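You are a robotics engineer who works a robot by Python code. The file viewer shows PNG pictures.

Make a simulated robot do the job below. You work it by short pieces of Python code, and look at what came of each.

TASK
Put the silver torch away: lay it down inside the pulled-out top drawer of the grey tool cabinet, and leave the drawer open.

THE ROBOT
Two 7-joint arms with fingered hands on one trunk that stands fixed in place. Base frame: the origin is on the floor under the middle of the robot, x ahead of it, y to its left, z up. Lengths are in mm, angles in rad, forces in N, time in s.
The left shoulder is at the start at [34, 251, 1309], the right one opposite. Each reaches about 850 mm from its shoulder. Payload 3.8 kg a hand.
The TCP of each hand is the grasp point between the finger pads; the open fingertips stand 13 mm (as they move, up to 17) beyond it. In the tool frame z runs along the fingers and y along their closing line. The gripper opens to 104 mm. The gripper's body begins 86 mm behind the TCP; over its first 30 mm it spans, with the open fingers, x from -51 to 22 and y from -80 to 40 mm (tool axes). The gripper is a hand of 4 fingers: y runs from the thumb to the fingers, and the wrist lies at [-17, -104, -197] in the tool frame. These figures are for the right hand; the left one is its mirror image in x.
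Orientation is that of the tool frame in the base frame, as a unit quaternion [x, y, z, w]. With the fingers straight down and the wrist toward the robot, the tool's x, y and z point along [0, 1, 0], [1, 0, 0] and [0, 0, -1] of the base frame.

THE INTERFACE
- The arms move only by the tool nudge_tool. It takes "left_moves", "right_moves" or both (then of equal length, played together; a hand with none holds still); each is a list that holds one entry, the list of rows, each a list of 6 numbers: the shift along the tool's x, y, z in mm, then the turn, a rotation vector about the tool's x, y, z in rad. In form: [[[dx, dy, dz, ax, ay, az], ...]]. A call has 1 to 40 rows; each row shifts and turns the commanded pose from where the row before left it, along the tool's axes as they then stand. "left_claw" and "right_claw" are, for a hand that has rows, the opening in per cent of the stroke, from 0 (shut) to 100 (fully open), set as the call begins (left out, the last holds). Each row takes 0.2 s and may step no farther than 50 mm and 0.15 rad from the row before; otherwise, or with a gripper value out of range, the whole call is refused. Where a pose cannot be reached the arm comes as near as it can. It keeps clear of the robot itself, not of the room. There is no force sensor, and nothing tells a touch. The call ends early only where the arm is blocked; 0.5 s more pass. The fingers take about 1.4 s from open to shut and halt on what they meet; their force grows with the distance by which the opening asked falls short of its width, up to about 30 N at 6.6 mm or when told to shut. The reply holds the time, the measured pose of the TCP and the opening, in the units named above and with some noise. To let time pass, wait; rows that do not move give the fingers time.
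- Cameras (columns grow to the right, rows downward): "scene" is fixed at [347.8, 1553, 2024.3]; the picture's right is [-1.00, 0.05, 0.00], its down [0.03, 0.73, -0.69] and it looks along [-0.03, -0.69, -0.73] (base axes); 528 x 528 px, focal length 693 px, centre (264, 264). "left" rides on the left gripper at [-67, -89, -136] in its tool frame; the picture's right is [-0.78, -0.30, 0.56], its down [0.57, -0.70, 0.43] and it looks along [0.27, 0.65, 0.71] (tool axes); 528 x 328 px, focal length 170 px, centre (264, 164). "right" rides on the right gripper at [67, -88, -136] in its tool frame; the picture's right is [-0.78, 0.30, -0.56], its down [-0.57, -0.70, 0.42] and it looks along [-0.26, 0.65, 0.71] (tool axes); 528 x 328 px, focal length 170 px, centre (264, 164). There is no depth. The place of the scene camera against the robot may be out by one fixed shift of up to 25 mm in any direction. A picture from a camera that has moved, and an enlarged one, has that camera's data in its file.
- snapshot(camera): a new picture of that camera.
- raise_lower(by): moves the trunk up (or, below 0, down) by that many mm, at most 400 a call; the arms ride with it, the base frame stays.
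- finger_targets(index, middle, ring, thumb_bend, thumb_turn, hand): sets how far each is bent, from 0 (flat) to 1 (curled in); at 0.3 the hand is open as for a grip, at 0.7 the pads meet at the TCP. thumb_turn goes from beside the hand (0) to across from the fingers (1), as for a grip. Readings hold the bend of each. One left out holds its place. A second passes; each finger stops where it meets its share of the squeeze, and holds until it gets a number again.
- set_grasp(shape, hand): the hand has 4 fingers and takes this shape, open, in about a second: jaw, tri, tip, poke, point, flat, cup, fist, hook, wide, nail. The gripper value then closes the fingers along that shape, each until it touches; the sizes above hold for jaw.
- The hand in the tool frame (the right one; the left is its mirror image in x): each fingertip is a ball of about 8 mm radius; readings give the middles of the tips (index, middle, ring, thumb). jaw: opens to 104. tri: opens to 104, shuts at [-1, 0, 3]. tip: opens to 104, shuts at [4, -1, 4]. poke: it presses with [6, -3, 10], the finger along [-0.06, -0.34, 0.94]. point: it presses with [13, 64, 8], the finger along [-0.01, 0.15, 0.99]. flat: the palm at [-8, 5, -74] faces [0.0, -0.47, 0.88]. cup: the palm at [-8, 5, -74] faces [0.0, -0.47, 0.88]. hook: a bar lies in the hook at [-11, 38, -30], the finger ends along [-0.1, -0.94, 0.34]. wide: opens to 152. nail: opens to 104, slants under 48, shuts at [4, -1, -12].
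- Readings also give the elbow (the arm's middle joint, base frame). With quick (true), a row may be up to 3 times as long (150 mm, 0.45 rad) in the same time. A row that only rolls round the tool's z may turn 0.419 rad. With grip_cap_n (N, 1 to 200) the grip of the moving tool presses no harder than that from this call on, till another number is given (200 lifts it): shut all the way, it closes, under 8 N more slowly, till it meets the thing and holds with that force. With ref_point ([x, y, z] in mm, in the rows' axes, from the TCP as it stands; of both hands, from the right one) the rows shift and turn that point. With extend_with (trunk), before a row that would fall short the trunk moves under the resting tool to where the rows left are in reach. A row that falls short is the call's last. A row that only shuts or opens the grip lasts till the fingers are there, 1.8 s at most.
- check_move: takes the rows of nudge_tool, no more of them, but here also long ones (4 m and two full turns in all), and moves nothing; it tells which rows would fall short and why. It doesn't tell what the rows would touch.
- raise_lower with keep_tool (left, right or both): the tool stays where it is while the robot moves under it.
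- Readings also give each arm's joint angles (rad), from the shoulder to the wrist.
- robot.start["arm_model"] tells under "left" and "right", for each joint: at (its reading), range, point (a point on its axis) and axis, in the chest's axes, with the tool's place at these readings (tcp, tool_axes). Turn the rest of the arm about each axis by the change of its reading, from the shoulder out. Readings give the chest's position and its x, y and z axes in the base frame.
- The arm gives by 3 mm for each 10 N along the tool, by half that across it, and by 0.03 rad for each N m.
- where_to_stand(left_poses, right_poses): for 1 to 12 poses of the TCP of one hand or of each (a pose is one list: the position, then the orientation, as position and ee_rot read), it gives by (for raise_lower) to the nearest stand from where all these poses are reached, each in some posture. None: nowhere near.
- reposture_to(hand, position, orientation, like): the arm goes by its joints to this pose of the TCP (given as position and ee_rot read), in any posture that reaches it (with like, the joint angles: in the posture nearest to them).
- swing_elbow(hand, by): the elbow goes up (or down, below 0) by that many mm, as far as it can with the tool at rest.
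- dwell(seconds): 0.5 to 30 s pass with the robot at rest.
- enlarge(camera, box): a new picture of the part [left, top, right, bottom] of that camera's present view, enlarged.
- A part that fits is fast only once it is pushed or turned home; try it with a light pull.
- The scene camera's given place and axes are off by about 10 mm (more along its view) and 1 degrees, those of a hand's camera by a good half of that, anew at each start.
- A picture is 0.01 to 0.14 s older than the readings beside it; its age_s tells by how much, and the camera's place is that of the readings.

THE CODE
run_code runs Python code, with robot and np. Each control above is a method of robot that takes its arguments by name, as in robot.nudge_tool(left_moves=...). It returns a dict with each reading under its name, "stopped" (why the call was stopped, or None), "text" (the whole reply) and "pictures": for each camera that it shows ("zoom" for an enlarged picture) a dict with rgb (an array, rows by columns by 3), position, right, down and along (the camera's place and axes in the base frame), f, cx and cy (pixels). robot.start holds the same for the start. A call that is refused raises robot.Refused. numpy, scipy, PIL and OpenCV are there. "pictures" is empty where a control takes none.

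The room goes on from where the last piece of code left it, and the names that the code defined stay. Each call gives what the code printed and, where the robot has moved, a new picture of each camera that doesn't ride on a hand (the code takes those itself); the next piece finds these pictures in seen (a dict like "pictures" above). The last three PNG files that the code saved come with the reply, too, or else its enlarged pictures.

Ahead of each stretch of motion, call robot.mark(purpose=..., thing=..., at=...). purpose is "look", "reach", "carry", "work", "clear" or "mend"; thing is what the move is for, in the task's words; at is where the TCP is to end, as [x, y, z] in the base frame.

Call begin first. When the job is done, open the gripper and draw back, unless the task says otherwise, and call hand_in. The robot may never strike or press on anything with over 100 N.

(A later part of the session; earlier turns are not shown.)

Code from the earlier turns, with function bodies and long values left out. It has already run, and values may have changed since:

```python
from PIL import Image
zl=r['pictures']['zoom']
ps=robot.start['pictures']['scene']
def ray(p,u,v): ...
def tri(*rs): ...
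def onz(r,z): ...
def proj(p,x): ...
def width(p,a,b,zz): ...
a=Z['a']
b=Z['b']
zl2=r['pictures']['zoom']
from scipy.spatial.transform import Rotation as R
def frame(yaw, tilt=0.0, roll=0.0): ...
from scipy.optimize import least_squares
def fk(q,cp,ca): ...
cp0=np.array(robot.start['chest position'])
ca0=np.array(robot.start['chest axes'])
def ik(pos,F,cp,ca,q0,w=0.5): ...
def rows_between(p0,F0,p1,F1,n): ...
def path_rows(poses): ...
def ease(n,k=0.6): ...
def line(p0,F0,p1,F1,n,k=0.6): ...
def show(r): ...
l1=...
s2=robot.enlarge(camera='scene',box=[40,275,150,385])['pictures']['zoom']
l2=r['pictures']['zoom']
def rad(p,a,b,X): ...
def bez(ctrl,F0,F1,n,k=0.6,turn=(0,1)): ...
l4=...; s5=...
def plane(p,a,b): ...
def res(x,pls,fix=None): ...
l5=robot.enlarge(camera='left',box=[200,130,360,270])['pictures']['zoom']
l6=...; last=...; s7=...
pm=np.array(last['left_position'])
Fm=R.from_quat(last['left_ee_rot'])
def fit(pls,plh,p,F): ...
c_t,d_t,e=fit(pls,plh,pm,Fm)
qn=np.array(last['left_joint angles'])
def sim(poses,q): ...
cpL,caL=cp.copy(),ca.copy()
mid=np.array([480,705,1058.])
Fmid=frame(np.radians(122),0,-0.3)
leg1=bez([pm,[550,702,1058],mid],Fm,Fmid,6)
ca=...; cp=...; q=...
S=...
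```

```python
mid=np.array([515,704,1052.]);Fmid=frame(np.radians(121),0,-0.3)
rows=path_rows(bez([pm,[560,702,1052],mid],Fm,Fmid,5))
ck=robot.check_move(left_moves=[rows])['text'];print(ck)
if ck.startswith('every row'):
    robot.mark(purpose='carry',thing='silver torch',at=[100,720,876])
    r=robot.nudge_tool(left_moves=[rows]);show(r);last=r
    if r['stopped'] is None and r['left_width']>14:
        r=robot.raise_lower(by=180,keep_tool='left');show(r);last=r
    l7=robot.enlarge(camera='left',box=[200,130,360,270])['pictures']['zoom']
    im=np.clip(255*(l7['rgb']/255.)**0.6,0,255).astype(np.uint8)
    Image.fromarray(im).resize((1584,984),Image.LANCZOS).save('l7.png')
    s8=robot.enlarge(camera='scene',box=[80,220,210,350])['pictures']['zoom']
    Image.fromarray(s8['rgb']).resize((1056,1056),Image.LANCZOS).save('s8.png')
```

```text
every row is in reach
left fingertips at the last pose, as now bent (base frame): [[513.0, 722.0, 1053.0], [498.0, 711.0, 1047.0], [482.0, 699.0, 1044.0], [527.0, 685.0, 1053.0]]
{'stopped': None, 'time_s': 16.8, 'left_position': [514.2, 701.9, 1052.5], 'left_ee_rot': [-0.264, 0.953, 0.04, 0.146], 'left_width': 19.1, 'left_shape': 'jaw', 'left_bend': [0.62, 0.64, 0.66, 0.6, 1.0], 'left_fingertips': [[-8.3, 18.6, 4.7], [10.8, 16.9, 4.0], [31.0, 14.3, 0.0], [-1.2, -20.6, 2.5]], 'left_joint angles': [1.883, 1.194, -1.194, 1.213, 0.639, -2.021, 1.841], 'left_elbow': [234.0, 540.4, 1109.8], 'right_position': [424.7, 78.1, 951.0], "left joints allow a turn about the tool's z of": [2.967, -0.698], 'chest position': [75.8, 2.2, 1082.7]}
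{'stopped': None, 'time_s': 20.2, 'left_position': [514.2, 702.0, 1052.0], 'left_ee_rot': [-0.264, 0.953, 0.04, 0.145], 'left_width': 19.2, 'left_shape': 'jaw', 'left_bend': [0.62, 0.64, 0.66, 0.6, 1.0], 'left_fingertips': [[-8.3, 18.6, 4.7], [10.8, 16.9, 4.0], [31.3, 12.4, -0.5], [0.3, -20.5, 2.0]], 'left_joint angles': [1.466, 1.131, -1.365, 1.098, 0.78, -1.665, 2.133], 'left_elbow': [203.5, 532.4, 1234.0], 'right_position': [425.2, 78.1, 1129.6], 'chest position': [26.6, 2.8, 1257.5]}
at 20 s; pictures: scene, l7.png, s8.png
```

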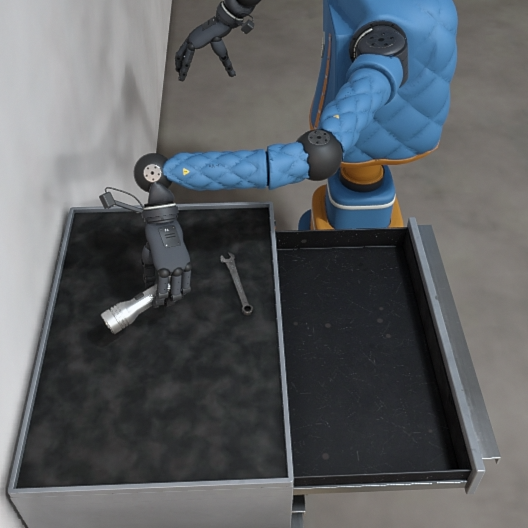

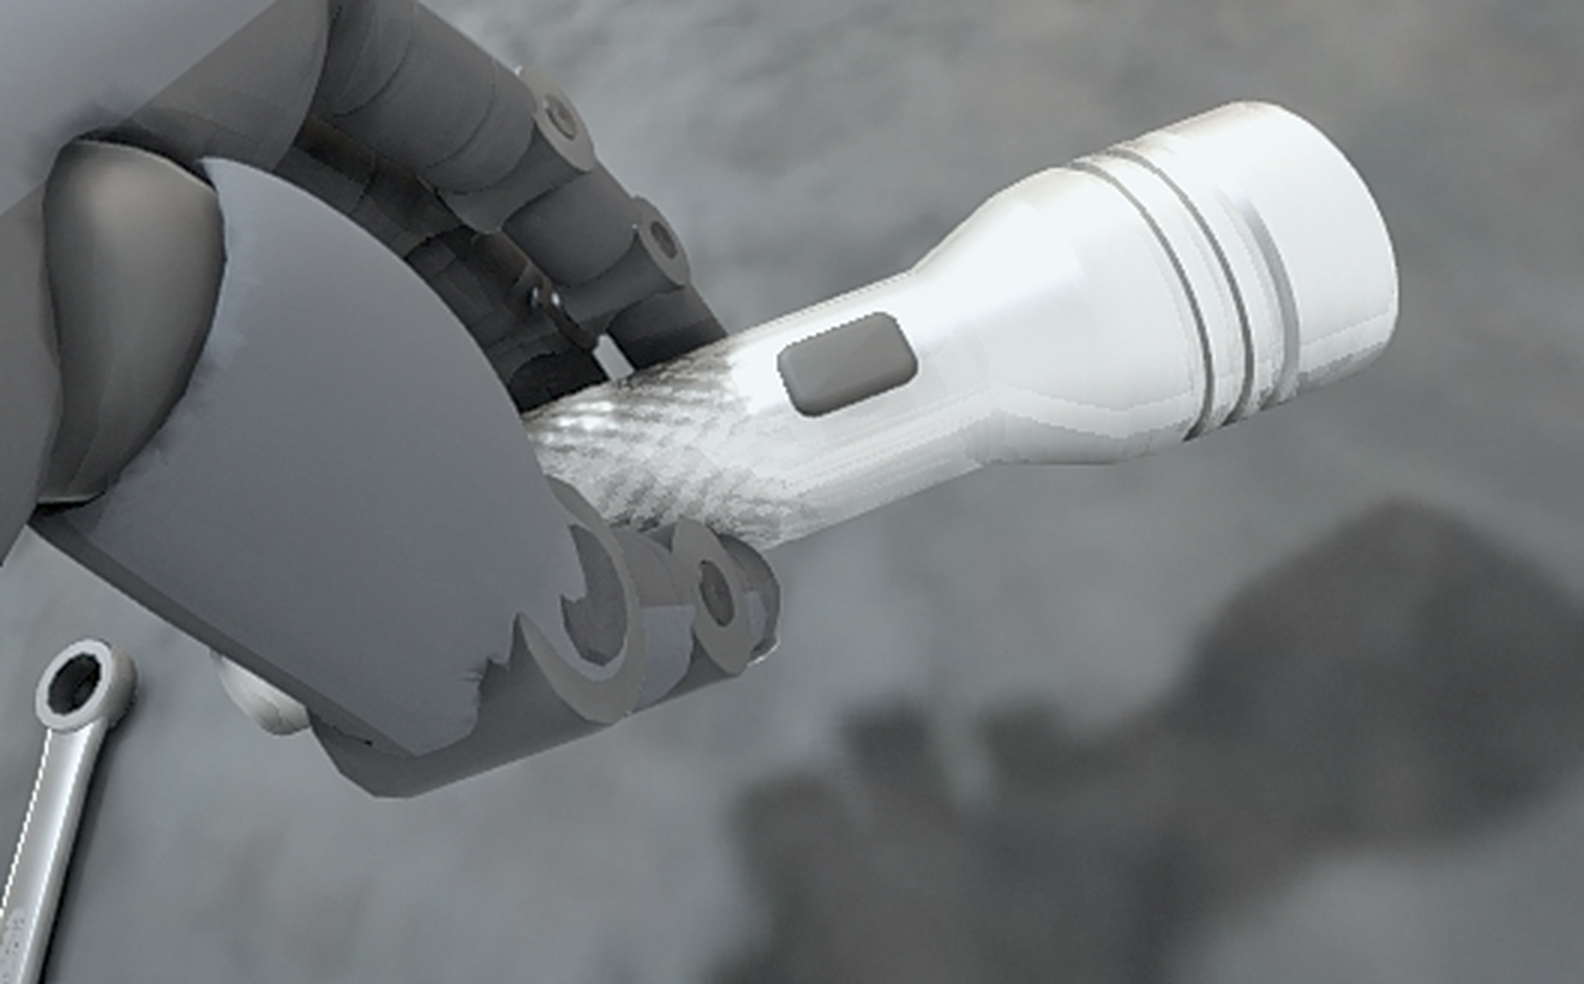

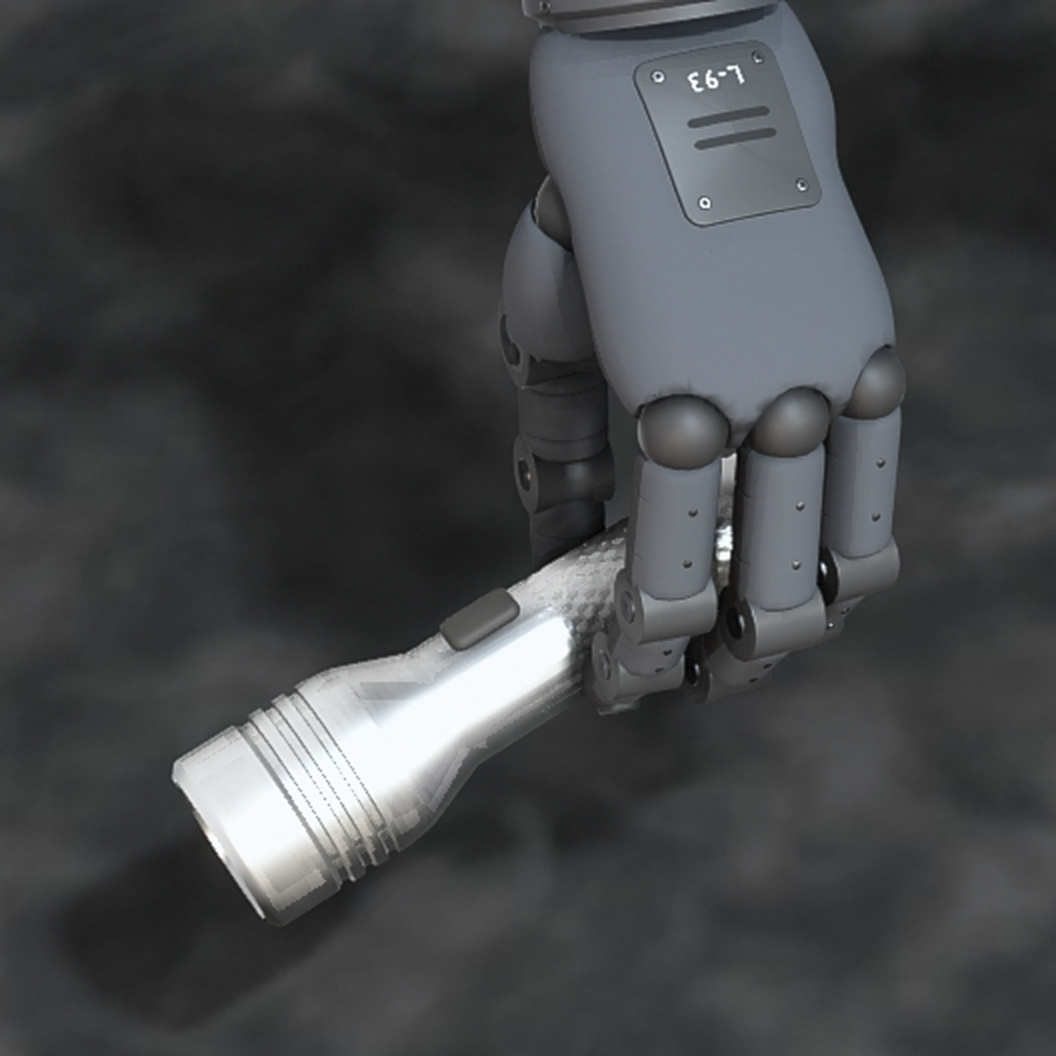

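```python
pm=np.array(last['left_position']);Fm=R.from_quat(last['left_ee_rot'])
qn=np.array(last['left_joint angles']);cp=np.array(last['chest position']);ca=np.array(last['chest axes'])
Fp=frame(np.radians(135),0,-0.3);hov=np.array([95,720,920.])
poses=bez([pm,[200,715,1075],[95,720,1090],[95,720,1030],hov],Fm,Fp,22,k=0.7,turn=(0,0.7))
S=sim(poses,qn)
for (p_,F_),o in list(zip(poses,S))[::2]:
    h=p_+F_.apply(c_t+d_t*100);print(*o,'head',h.round())
rows=path_rows(poses);print(np.linalg.norm(np.array(rows)[:,:3],axis=1).round())
ck=robot.check_move(left_moves=[rows])['text'];print(ck)
ok=all((p_+F_.apply(c_t+d_t*100))[2]>1010 or (p_+F_.apply(c_t+d_t*100))[0]<225 for p_,F_ in poses);print(ok)
if ck.startswith('every row') and ok:
    robot.mark(purpose='carry',thing='silver torch',at=[95,720,876])
    r=robot.nudge_tool(left_moves=[rows]);show(r);last=r
    l8=robot.enlarge(camera='left',box=[200,130,360,270])['pictures']['zoom']
    l8f=robot.snapshot(camera='left')['pictures']['left']
    for n,pp in (('l8',l8),('l8f',l8f)):
        im=np.clip(255*(pp['rgb']/255.)**0.6,0,255).astype(np.uint8)
        Image.fromarray(im).resize((1584,984),Image.LANCZOS).save(n+'.png')
    s9=robot.enlarge(camera='scene',box=[280,270,420,410])['pictures']['zoom']
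    im=np.clip(255*(s9['rgb']/255.)**0.6,0,255).astype(np.uint8)
    Image.fromarray(im).resize((1056,1056),Image.LANCZOS).save('s9.png')
```

```text
[ 514.  702. 1052.] [ 1.46  1.12 -1.37  1.08  0.78 -1.65  2.13] 0.0 [ 208.  529. 1235.] head [ 597.  757. 1035.]
[ 462.  704. 1056.] [ 1.43  1.31 -1.36  1.34  0.82 -1.7   2.21] 0.0 [ 155.  555. 1240.] head [ 544.  760. 1039.]
[ 385.  707. 1062.] [ 1.4   1.55 -1.37  1.62  0.88 -1.73  2.29] 0.0 [  81.  573. 1254.] head [ 466.  766. 1044.]
[ 302.  711. 1067.] [ 1.4   1.79 -1.41  1.86  0.93 -1.7   2.33] 0.0 [   3.  572. 1272.] head [ 381.  772. 1050.]
[ 227.  714. 1069.] [ 1.4   2.01 -1.45  2.01  0.95 -1.65  2.33] 0.0 [ -64.  555. 1286.] head [ 304.  778. 1052.]
[ 169.  717. 1064.] [ 1.41  2.18 -1.51  2.09  0.94 -1.59  2.33] 0.0 [-111.  533. 1294.] head [ 243.  784. 1047.]
[ 130.  718. 1050.] [ 1.41  2.27 -1.57  2.12  0.92 -1.53  2.34] 0.0 [-137.  517. 1297.] head [ 201.  788. 1033.]
[ 109.  719. 1028.] [ 1.42  2.3  -1.66  2.12  0.88 -1.49  2.4 ] 0.0 [-146.  511. 1295.] head [ 177.  792. 1010.]
[ 99. 720. 998.] [ 1.43  2.3  -1.77  2.11  0.82 -1.43  2.45] 0.0 [-146.  511. 1290.] head [166. 793. 981.]
[ 96. 720. 967.] [ 1.45  2.27 -1.88  2.08  0.75 -1.37  2.51] 0.0 [-140.  517. 1282.] head [163. 793. 949.]
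[ 95. 720. 939.] [ 1.47  2.23 -1.98  2.04  0.7  -1.32  2.57] 0.0 [-131.  523. 1274.] head [162. 793. 921.]
[ 95. 720. 920.] [ 1.48  2.2  -2.04  2.01  0.67 -1.3   2.61] 0.0 [-124.  528. 1269.] head [162. 793. 903.]
[22. 30. 37. 40. 42. 41. 39. 36. 31. 27. 22. 19. 16. 15. 15. 16. 16. 16.
 15. 13. 11.  8.]
every row is in reach
left fingertips at the last pose, as now bent (base frame): [[89.0, 739.0, 921.0], [78.0, 725.0, 915.0], [66.0, 708.0, 913.0], [111.0, 706.0, 920.0]]
True
{'stopped': None, 'time_s': 25.8, 'left_position': [97.8, 720.1, 921.6], 'left_ee_rot': [-0.38, 0.913, 0.058, 0.137], 'left_width': 19.2, 'left_shape': 'jaw', 'left_bend': [0.62, 0.64, 0.68, 0.6, 1.0], 'left_fingertips': [[-8.3, 18.6, 4.7], [10.8, 16.9, 4.0], [30.0, 11.0, -1.0], [-1.0, -20.4, 2.4]], 'left_joint angles': [1.449, 2.185, -2.025, 2.019, 0.684, -1.293, 2.63], 'left_elbow': [-118.9, 527.7, 1275.5], 'right_position': [424.9, 78.2, 1130.0], "left joints allow a turn about the tool's z of": [6.283, -1.222], 'chest position': [23.7, 3.1, 1259.0]}
at 26 s; pictures: scene, l8.png, l8f.png, s9.png
```

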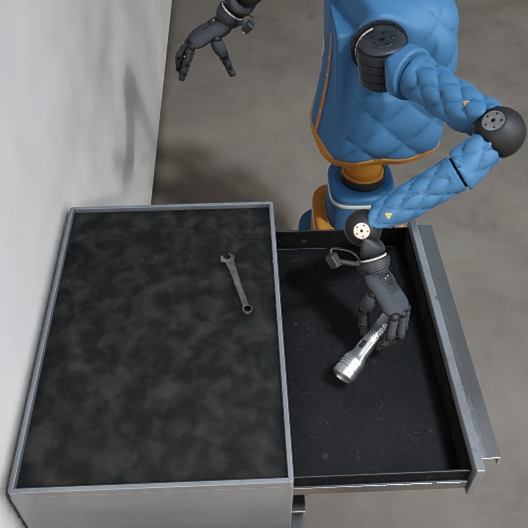

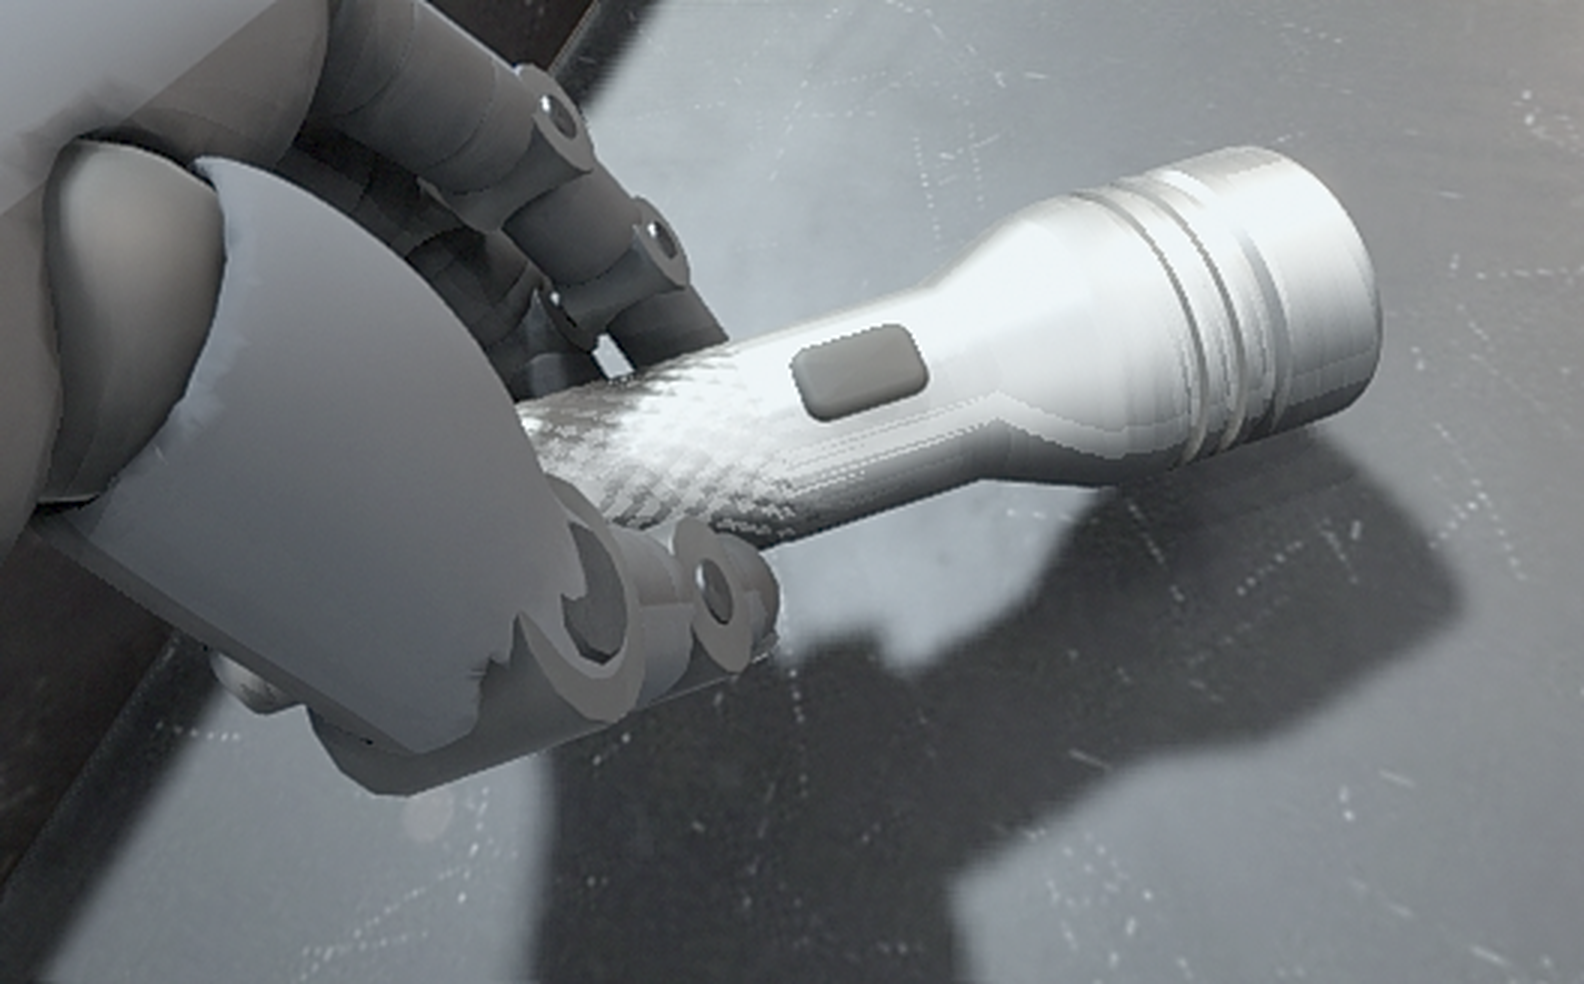

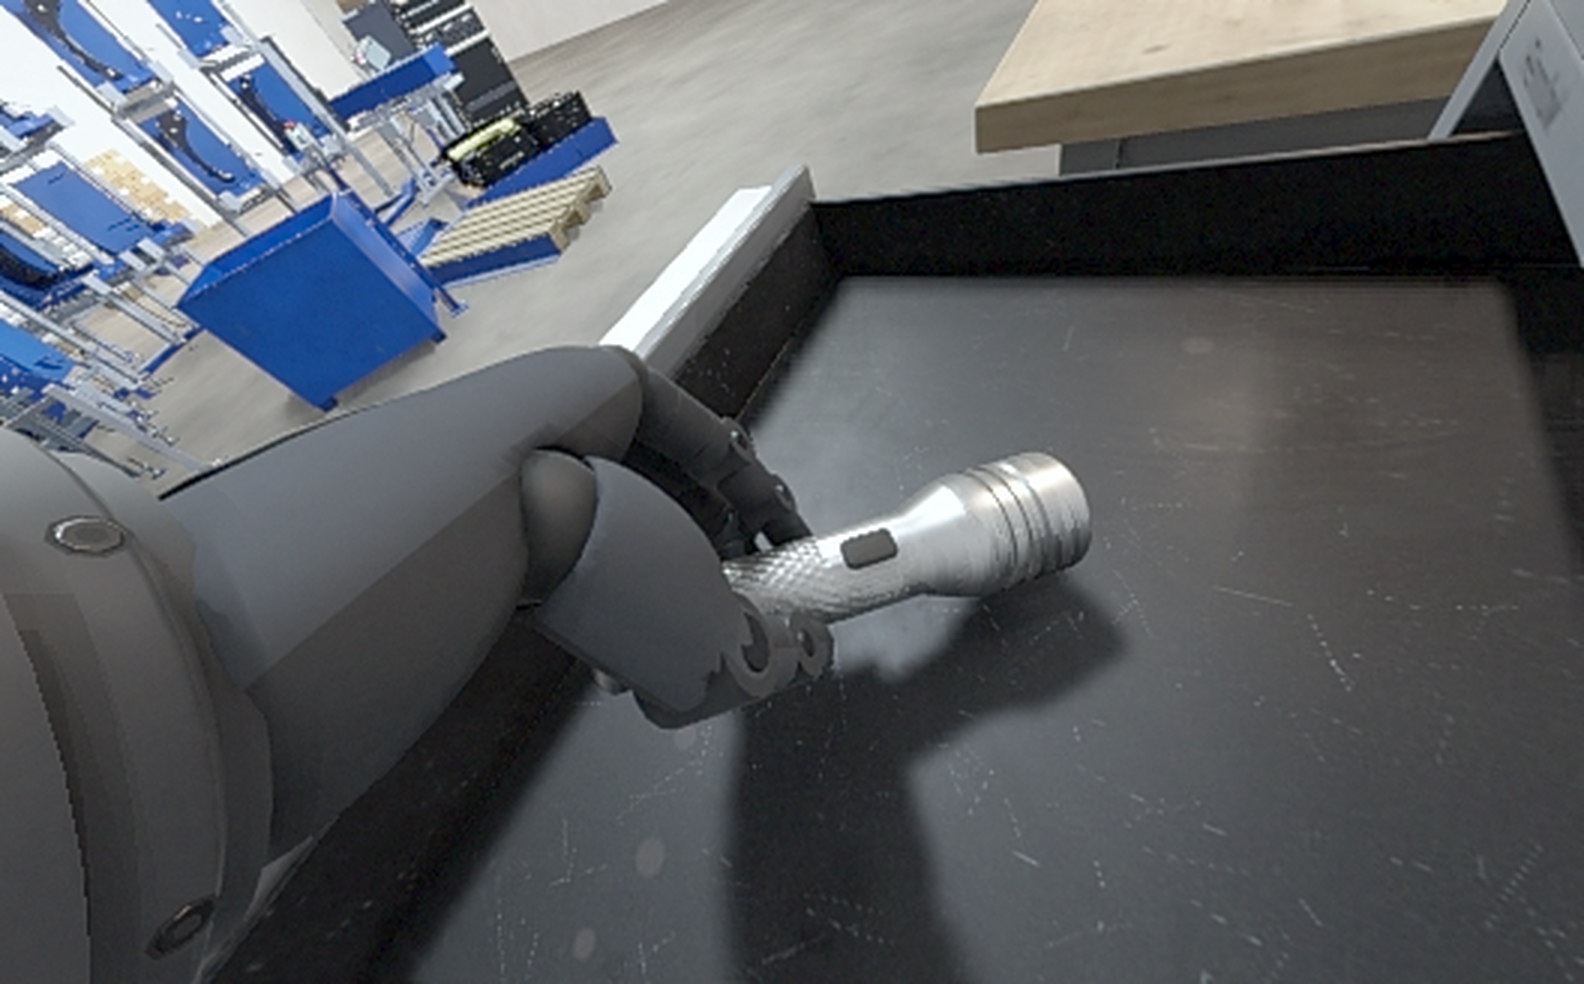

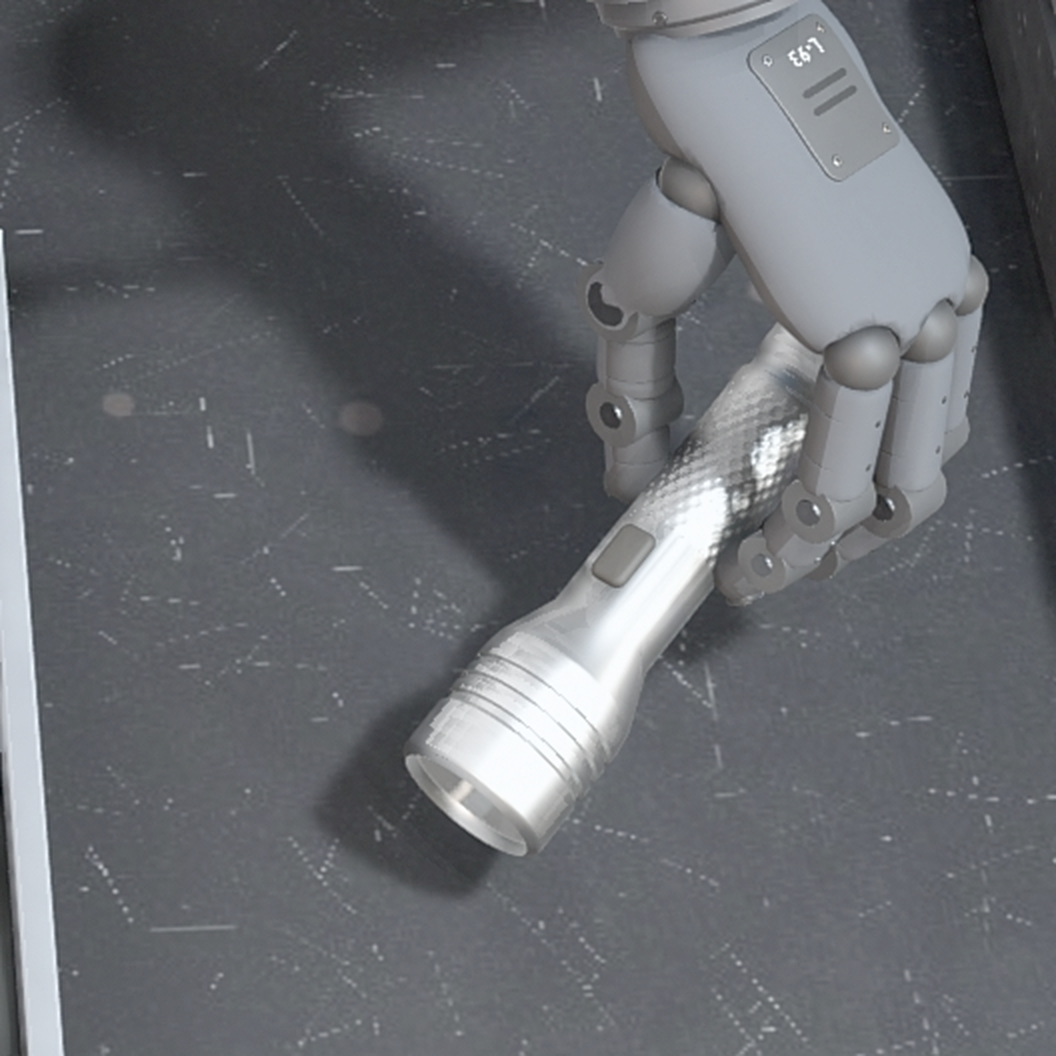

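```python
pm=np.array(last['left_position']);Fm=R.from_quat(last['left_ee_rot'])
print(tri(ray(a,693/2,679/2),ray(l8f,584/3,944/3)))
print(tri(ray(a,686/2,742/2),ray(l8f,650/3,857/3)))
print(tri(ray(a,731/2,824/2),ray(l8,427/3,815/3)))
print('scratch',tri(ray(s9,130/2,920/2),ray(l8f,1350/3,688/3)),tri(ray(s9,90/2,850/2),ray(l8f,1350/3,688/3)))
swn=tri(ray(l8,860/3,371/3),ray(s9,623/2,555/2));print('switch',swn,Fm.inv().apply(swn[0]-pm))
hdn=tri(ray(l8,1298/3,283/3),ray(s9,467/2,803/2));print('head',hdn,Fm.inv().apply(hdn[0]-pm))
pls=[plane(l8,(520/3,403/3),(925/3,287/3)),plane(l8,(780/3,545/3),(985/3,480/3)),plane(s9,(560/2,595/2),(735/2,375/2)),plane(s9,(645/2,668/2),(714/2,585/2))]
plh=[plane(l8,(1075/3,193/3),(1230/3,148/3)),plane(l8,(1180/3,466/3),(1340/3,412/3)),plane(s9,(408/2,745/2),(490/2,645/2)),plane(s9,(540/2,848/2),(620/2,752/2))]
c_t,d_t,e=fit(pls,plh,pm,Fm);print(c_t,d_t,e,'world dir',Fm.apply(d_t),np.degrees(np.arcsin(Fm.apply(d_t)[2])))
print('head',pm+Fm.apply(c_t+d_t*98),'tail',pm+Fm.apply(c_t-d_t*63))
for t in last['left_fingertips']:
    w=pm+Fm.apply(t);print(w.round(1),(proj(s9,w)*2).round(),(proj(l8,w)*3).round())
```

```text
(array([ 43.3, 583.2, 840.7]), [0.8, 0.8])
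(array([ 52.7, 618.8, 842.7]), [0.1, 0.1])
(array([ 41.7, 662.9, 844.3]), [0.1, 0.1])
scratch (array([256.3, 783.1, 837. ]), [11.2, 11.2]) (array([259. , 774.1, 851. ]), [2.9, 2.9])
switch (array([117.9, 741.2, 926.1]), [1.0, 1.0]) [-29.16931693   0.60807818   4.27214124]
head (array([164.4, 792.8, 892. ]), [3.0, 3.0]) [-85.4441315    3.89839216  57.28099974]
[0.         4.00442852 6.16620615] [-0.84049212  0.01478377  0.54162205] 1.0937981011247686 world dir [ 0.66735071  0.69394484 -0.27033976] -15.684485728508655
head [161.62904245 792.22266699 889.2205817 ] tail [ 54.18557857 680.49754718 932.74528356]
[ 91.2 739.8 919.6] [718. 563.] [699. 354.]
[ 79.4 725.5 914.6] [751. 529.] [605. 427.]
[ 69.6 707.3 913.7] [777. 475.] [502. 514.]
[113.4 706.9 919.6] [615. 466.] [737. 600.]
at 26 s; pictures: none, as the robot has not moved
```

```python
def corr(p,x):
    B=np.c_[p['right'],p['down'],p['along']];B2=B@R.from_rotvec(x[3:6]).as_matrix()
    return dict(p,position=p['position']+B@x[:3],right=B2[:,0],down=B2[:,1],along=B2[:,2])
# (camera kind, picture, u, v)
S_=lambda p,u,v:('s',p,u/2,v/2);L_=lambda p,u,v:('l',p,u/3,v/3)
pts={'bn':[S_(ps,139,416),L_(zl,655,95)],'fn':[S_(ps,546,404),L_(zl,1058,703)],'bf':[S_(ps,17,987),L_(l1,1028,166)],
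'ring':[S_(ps,495,620),L_(zl,421,865),L_(l1,498,640),L_(l7,75,685)],
'sw':[S_(s2,495,441),L_(l2,789,465),L_(l4,831,390),L_(l5,822,371)],
'f1':[S_(a,181,391),L_(zl2,868,440)],'f2':[S_(a,291,416),L_(zl2,918,668)],'f3':[S_(a,237,425),L_(zl2,846,568)],
'f4':[S_(a,693,679),L_(l8f,584,944)],'f5':[S_(a,686,742),L_(l8f,650,857)],'f6':[S_(a,731,824),L_(l8,427,815)],
'sw2':[S_(s7,471,607),L_(l6,844,363)],'sw3':[S_(s9,623,555),L_(l8,860,371)],'hd3':[S_(s9,467,803),L_(l8,1298,283)],
'plate':[S_(b,745,580),L_(l8f,808,167)]}
known=[(np.array([602.6,750,981.2]),[S_(s5,686,738),L_(l4,648,224)]),(np.array([584,739.4,974.2]),[L_(l4,547,298)]),(np.array([638.7,666.3,978.9]),[S_(s5,556,410)]),
(np.array([568.9,687.4,1054.]),[S_(s2,838,148),L_(l2,210,470)]),(np.array([548.4,680.2,1048.1]),[L_(l2,82,562)]),(np.array([91.2,739.8,919.6]),[S_(s9,738,578)]),(np.array([113.4,706.9,919.6]),[S_(s9,632,474)])]
names=list(pts);X0=np.array([tri(*[ray(o[1],o[2],o[3]) for o in pts[n]])[0] for n in names])
def miss(o,X,x):
    p=corr(o[1],x[:6] if o[0]=='s' else x[6:12]);oo,d=ray(p,o[2],o[3]);w=X-oo;w=w-d*(w@d);return [w@p['right'],w@p['down']]
def res(x):
    X=x[13:].reshape(-1,3);o=[]
    for n,Xi in zip(names,X):
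        for ob in pts[n]:o+=list(np.array(miss(ob,Xi,x))/(3 if n in('hd3','bf','bn','plate') else 1.3))
        if n[0]=='f' and n[1].isdigit():o.append((Xi[2]-x[12])/0.5)
    o+=[(X[0,2]-X[1,2]),(X[0,2]-X[2,2])]
    for Xk,obs in known:
        for ob in obs:o+=list(np.array(miss(ob,Xk,x))/1.5)
    return np.r_[o,x[:3]/15,x[3:6]/0.015,x[6:9]/5,x[9:12]/0.008]
s=least_squares(res,np.r_[np.zeros(12),850,X0.ravel()],x_scale='jac')
xc=s.x;cov=np.linalg.inv(s.jac.T@s.jac)
print(xc[:12].round(3),'floor',xc[12].round(1),'+-',np.sqrt(cov[12,12]).round(1),'rms',np.sqrt(np.mean(s.fun**2)).round(2),np.abs(s.fun).max().round(1))
for n,Xi in zip(names,xc[13:].reshape(-1,3)):print(n,Xi.round(1))
l8c,s9c=corr(l8,xc[6:12]),corr(s9,xc[:6])
pls=[plane(l8c,(520/3,403/3),(925/3,287/3)),plane(l8c,(780/3,545/3),(985/3,480/3)),plane(s9c,(560/2,595/2),(735/2,375/2)),plane(s9c,(645/2,668/2),(714/2,585/2))]
plh=[plane(l8c,(1075/3,193/3),(1230/3,148/3)),plane(l8c,(1180/3,466/3),(1340/3,412/3)),plane(s9c,(408/2,745/2),(490/2,645/2)),plane(s9c,(540/2,848/2),(620/2,752/2))]
c_t,d_t,e=fit(pls,plh,pm,Fm);print(c_t,d_t,e,'world dir',Fm.apply(d_t),np.degrees(np.arcsin(Fm.apply(d_t)[2])))
print('head',pm+Fm.apply(c_t+d_t*98),'tail',pm+Fm.apply(c_t-d_t*63))
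```

```text
[-2.1730e+00 -1.1969e+01  1.9390e+00 -6.0000e-03 -2.0000e-03 -0.0000e+00
  1.8480e+00  2.6460e+00  2.0370e+00  4.0000e-03 -1.0000e-03 -5.0000e-03] floor 851.0 +- 2.3 rms 0.39 1.9
bn [739.4 360.6 968. ]
fn [279.4 360.1 968.1]
bf [ 738.2 1036.4  968. ]
ring [345.1 674.5 967.6]
sw [641.8 711.9 996.5]
f1 [253.7 414.  851. ]
f2 [206.3 431.7 851. ]
f3 [230.4 436.  851. ]
f4 [ 52.1 588.8 851. ]
f5 [ 60.3 622.  851. ]
f6 [ 48.7 664.  851. ]
sw2 [ 620.1  709.5 1054.8]
sw3 [122.3 738.4 929. ]
hd3 [167.2 789.6 893.9]
plate [ -35.7 1011.2  926.1]
[ 0.         -1.08098358  0.91676124] [-0.8419726   0.01794199  0.53922186] 1.0184023209048618 world dir [ 0.66561214  0.69666941 -0.26760459] -15.521775677827234
head [163.9860716  787.80457291 894.4966334 ] tail [ 56.82251783 675.64079776 937.58097264]
at 26 s; pictures: none, as the robot has not moved
```

```python
Fq=frame(np.radians(135),0,-0.35)
ua=np.array([np.cos(np.radians(46)),np.sin(np.radians(46)),0])
p1=np.array([pm[0],pm[1],894.]);p2=np.array([pm[0],pm[1],874.])-2.5*ua
poses=line(pm,Fm,p1,Fq,4,k=0.3)+line(p1,Fq,p2,Fq,5,k=0.2)[1:]
rows=path_rows(poses)
ck=robot.check_move(left_moves=[rows])['text'];print(ck)
def look(tag,box=[280,290,420,430]):
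    l=robot.enlarge(camera='left',box=[200,130,360,270])['pictures']['zoom']
    s=robot.enlarge(camera='scene',box=box)['pictures']['zoom']
    for n,pp,sz in (('l'+tag,l,(1584,984)),('s'+tag,s,(1056,1056))):
        im=np.clip(255*(pp['rgb']/255.)**0.7,0,255).astype(np.uint8)
        Image.fromarray(im).resize(sz,Image.LANCZOS).save(n+'.png')
    return l,s
if ck.startswith('every row'):
    robot.mark(purpose='carry',thing='silver torch',at=p2.round().tolist())
    r=robot.nudge_tool(left_moves=[rows]);show(r);last=r
    l10,s10=look('10')
```

```text
every row is in reach
left fingertips at the last pose, as now bent (base frame): [[88.0, 737.0, 873.0], [77.0, 723.0, 867.0], [66.0, 706.0, 865.0], [110.0, 705.0, 873.0]]
{'stopped': None, 'time_s': 28.1, 'left_position': [95.2, 716.8, 876.4], 'left_ee_rot': [-0.376, 0.909, 0.067, 0.166], 'left_width': 18.9, 'left_shape': 'jaw', 'left_bend': [0.63, 0.64, 0.65, 0.6, 1.0], 'left_fingertips': [[-8.3, 18.6, 4.7], [10.8, 16.9, 4.0], [30.3, 13.5, 0.5], [-1.0, -20.4, 2.4]], 'left_joint angles': [1.503, 2.119, -2.229, 1.963, 0.538, -1.201, 2.822], 'left_elbow': [-106.9, 536.8, 1258.7], 'right_position': [424.8, 78.1, 1130.0], "left joints allow a turn about the tool's z of": [1.571, -1.396], 'chest position': [23.5, 2.6, 1259.0]}
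at 28 s; pictures: scene, l10.png, s10.png
```

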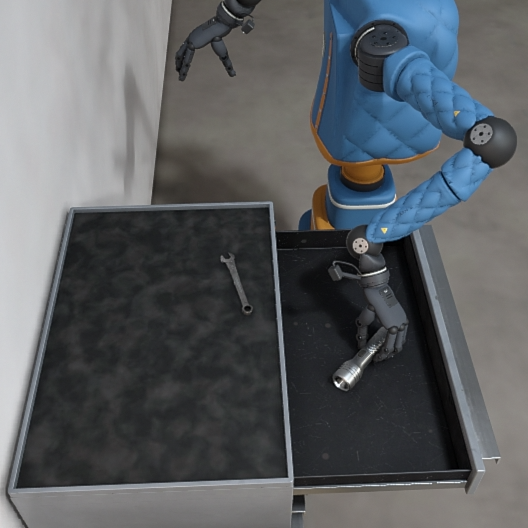

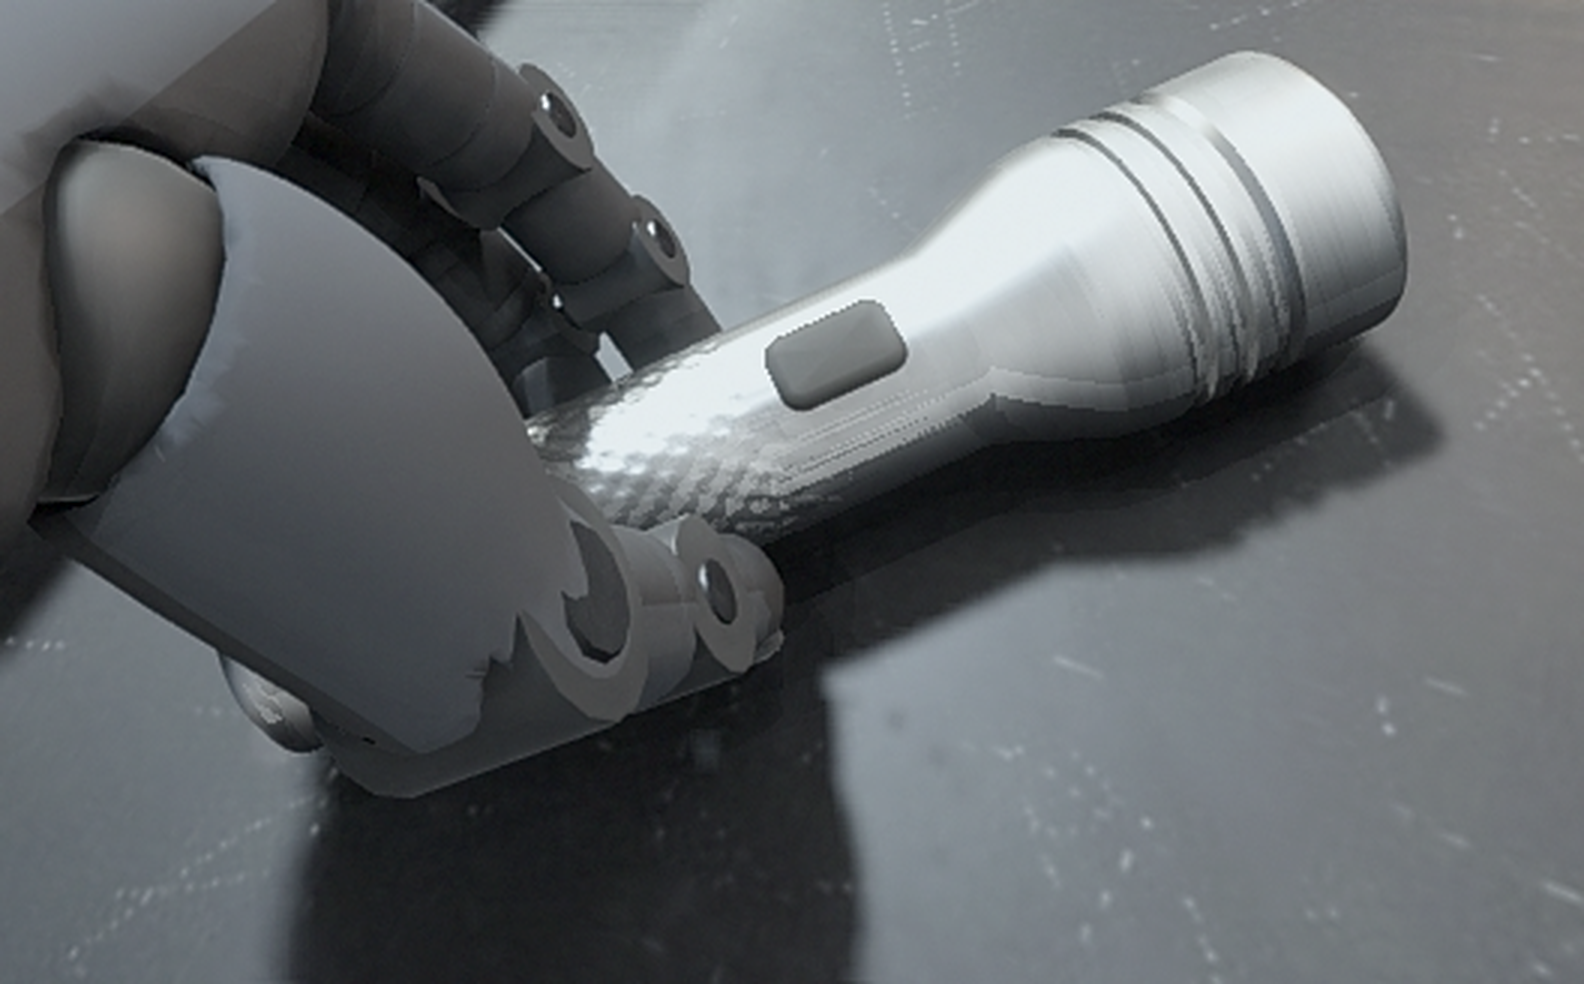

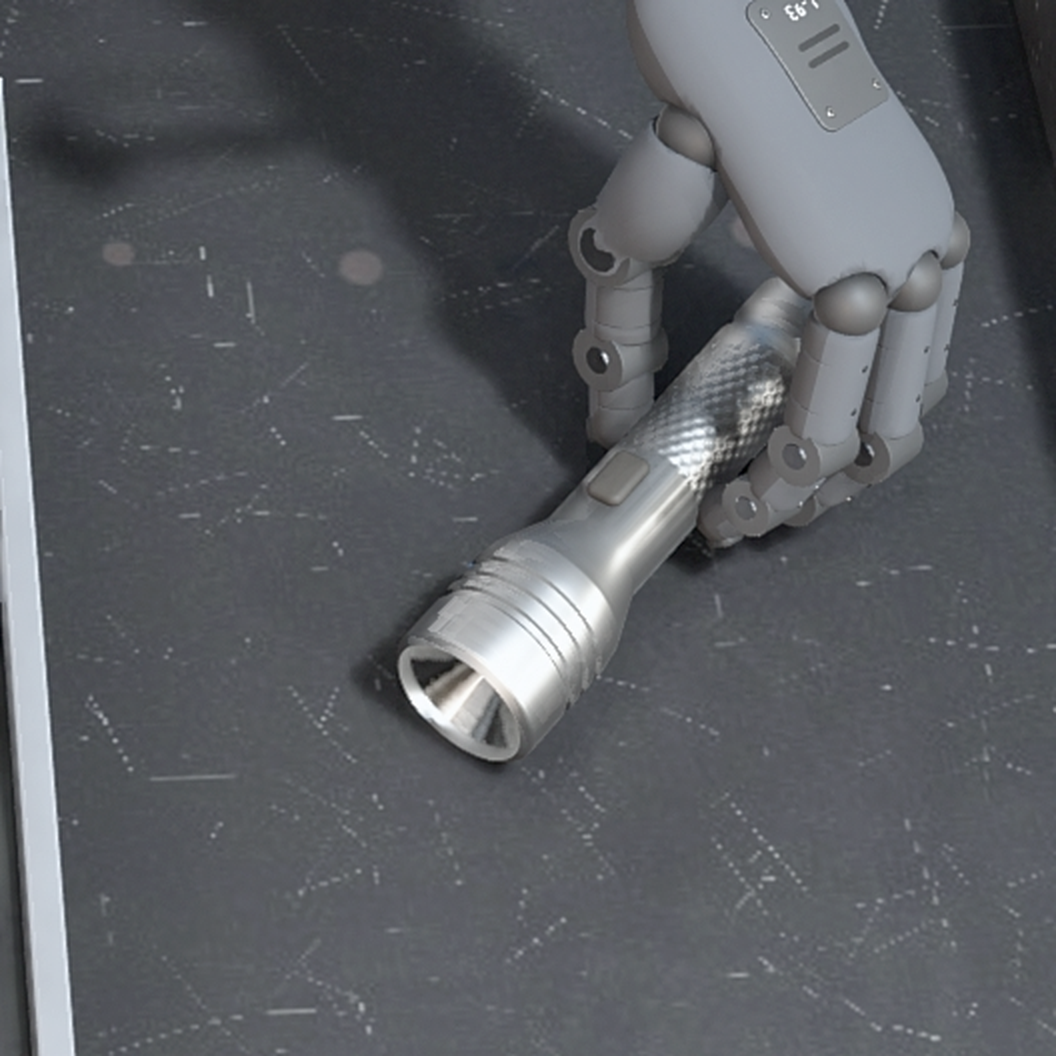

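```python
Fm=R.from_quat(last['left_ee_rot']);pm=np.array(last['left_position'])
d=[float(v) for v in Fm.inv().apply([0,0,-1.0])]
robot.mark(purpose='clear',thing='silver torch',at=[95,717,873])
r=robot.nudge_tool(left_moves=[[d+[0,0,0],d+[0,0,0]]],left_claw=30);show(r)
r=robot.nudge_tool(left_moves=[[[0]*6]],left_claw=62);show(r);last=r
l11,s11=look('11')
```

```text
{'stopped': None, 'time_s': 29.7, 'left_position': [93.9, 718.2, 871.8], 'left_ee_rot': [-0.377, 0.91, 0.067, 0.162], 'left_width': 32.6, 'left_shape': 'jaw', 'left_bend': [0.58, 0.58, 0.58, 0.58, 1.0], 'left_fingertips': [[-9.0, 23.0, 3.6], [11.0, 24.4, 4.2], [31.7, 22.5, -0.1], [0.1, -24.9, 2.6]], 'left_joint angles': [1.504, 2.11, -2.236, 1.955, 0.545, -1.197, 2.819], 'left_elbow': [-105.1, 538.1, 1256.7], 'right_position': [424.9, 78.0, 1130.1], "left joints allow a turn about the tool's z of": [1.571, -1.396], 'chest position': [23.6, 2.6, 1259.0]}
{'stopped': None, 'time_s': 31.0, 'left_position': [93.6, 718.5, 874.0], 'left_ee_rot': [-0.378, 0.909, 0.067, 0.161], 'left_width': 64.1, 'left_shape': 'jaw', 'left_bend': [0.46, 0.45, 0.4, 0.45, 1.0], 'left_fingertips': [[-9.7, 39.5, 3.9], [10.7, 39.2, 3.9], [33.4, 47.8, 0.3], [-0.2, -41.0, 2.8]], 'left_joint angles': [1.503, 2.11, -2.236, 1.953, 0.546, -1.201, 2.819], 'left_elbow': [-105.7, 536.9, 1259.9], 'right_position': [424.9, 78.8, 1129.5], "left joints allow a turn about the tool's z of": [1.571, -1.396], 'chest position': [23.5, 2.6, 1259.0]}
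at 31 s; pictures: scene, l11.png, s11.png
```

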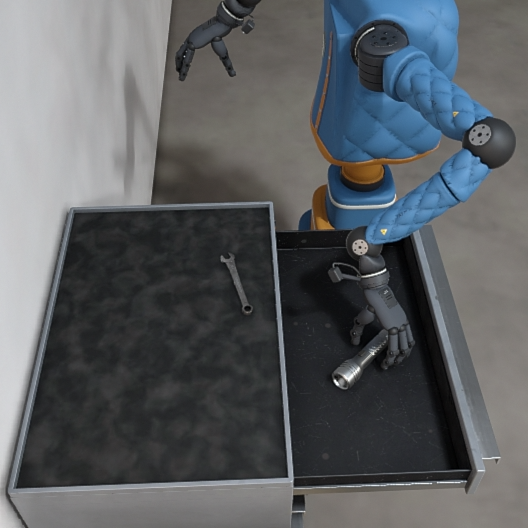

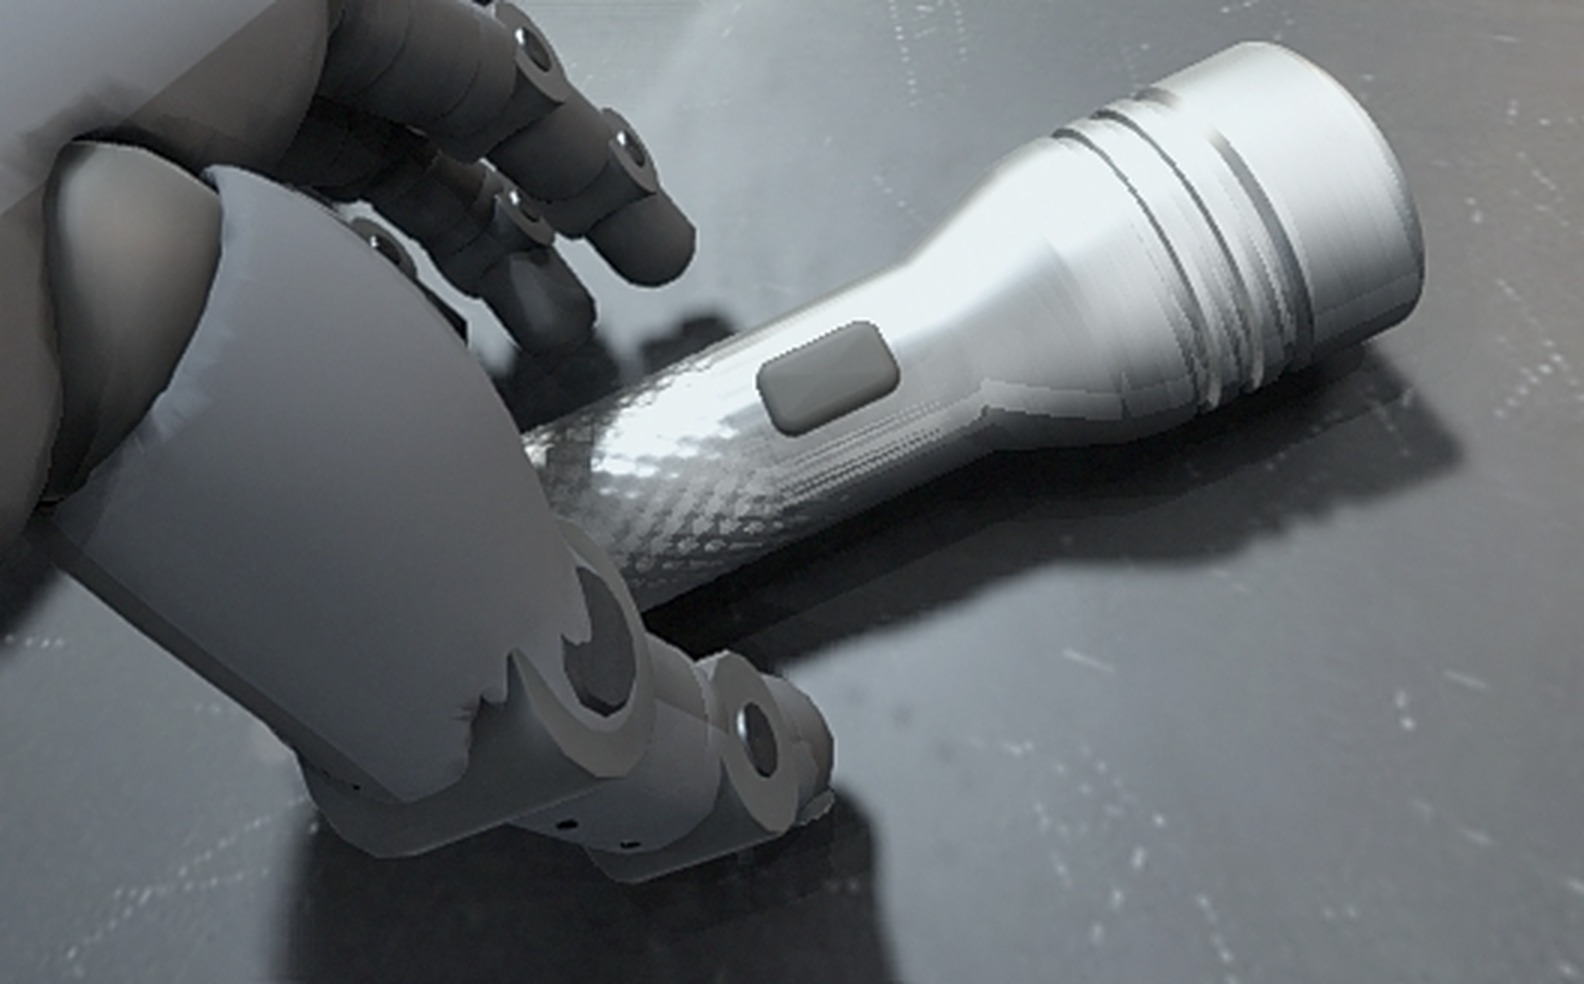

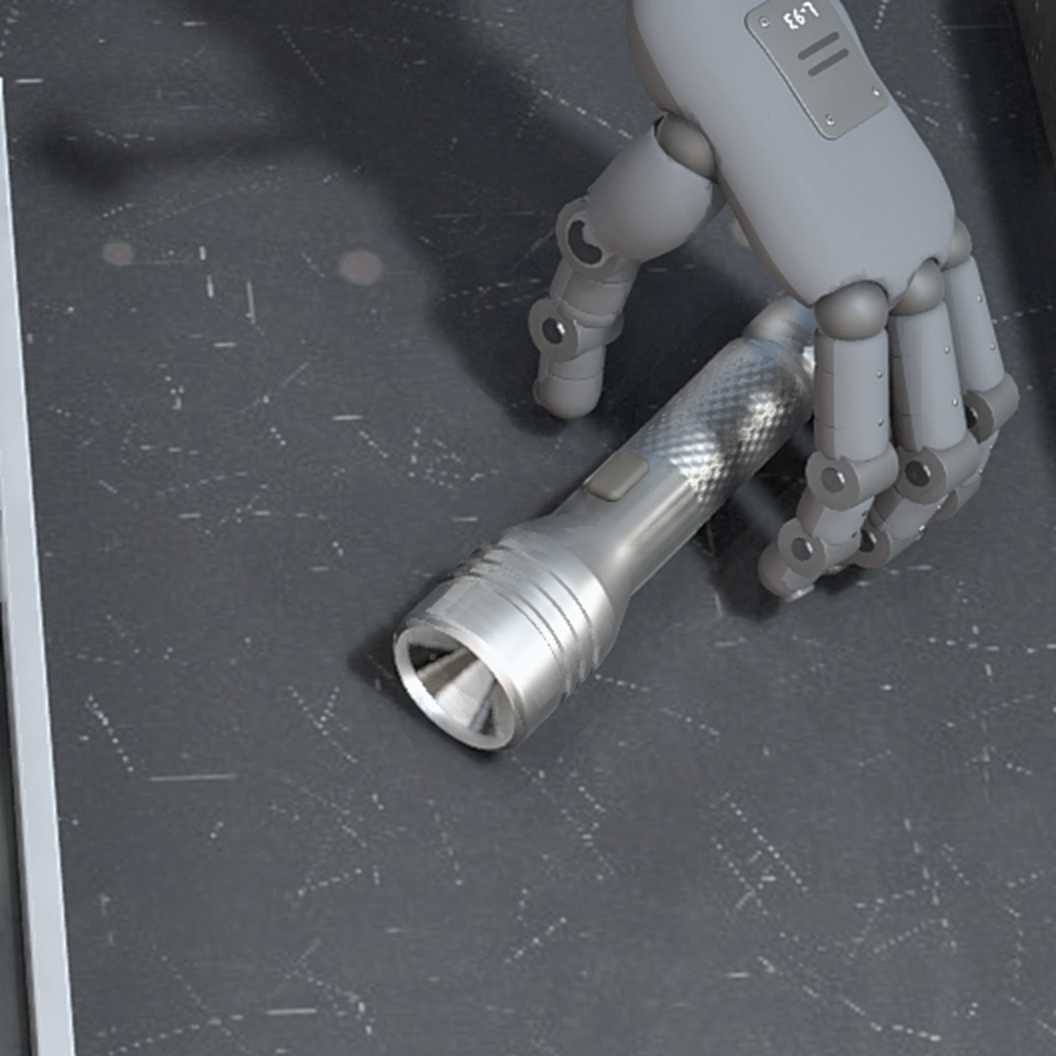

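```python
Fm=R.from_quat(last['left_ee_rot']);pm=np.array(last['left_position'])
end=np.array([130,680,1080.]);Fe=frame(np.radians(128),0,-0.3)
rows=path_rows(bez([pm,pm+[0,0,110],end],Fm,Fe,9,turn=(0.3,1)))
ck=robot.check_move(left_moves=[rows])['text'];print(ck)
if ck.startswith('every row'):
    robot.mark(purpose='clear',thing='silver torch',at=end.tolist())
    r=robot.nudge_tool(left_moves=[rows],left_claw=100);show(r);last=r
    l12,s12=look('12')
    sf=robot.snapshot(camera='scene')['pictures']['scene']
    Image.fromarray(np.hstack([ps['rgb'],sf['rgb']])).resize((1584,792),Image.LANCZOS).save('cmp.png')
```

```text
every row is in reach
left fingertips at the last pose, as now bent (base frame): [[115.0, 717.0, 1078.0], [98.0, 706.0, 1072.0], [75.0, 698.0, 1069.0], [156.0, 648.0, 1076.0]]
{'stopped': None, 'time_s': 33.3, 'left_position': [129.5, 679.3, 1078.8], 'left_ee_rot': [-0.319, 0.936, 0.049, 0.141], 'left_width': 95.4, 'left_shape': 'jaw', 'left_bend': [0.31, 0.3, 0.3, 0.36, 0.97], 'left_fingertips': [[-11.6, 57.1, 2.9], [11.6, 59.0, 4.0], [35.1, 59.7, 0.2], [0.1, -60.8, 0.8]], 'left_joint angles': [1.358, 2.351, -1.471, 2.283, 0.969, -1.559, 2.337], 'left_elbow': [-154.9, 499.7, 1319.5], 'right_position': [425.1, 78.8, 1129.2], "left joints allow a turn about the tool's z of": [0.524, -0.873], 'chest position': [23.5, 2.2, 1262.2]}
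at 35 s; pictures: scene, l12.png, s12.png, cmp.png
```

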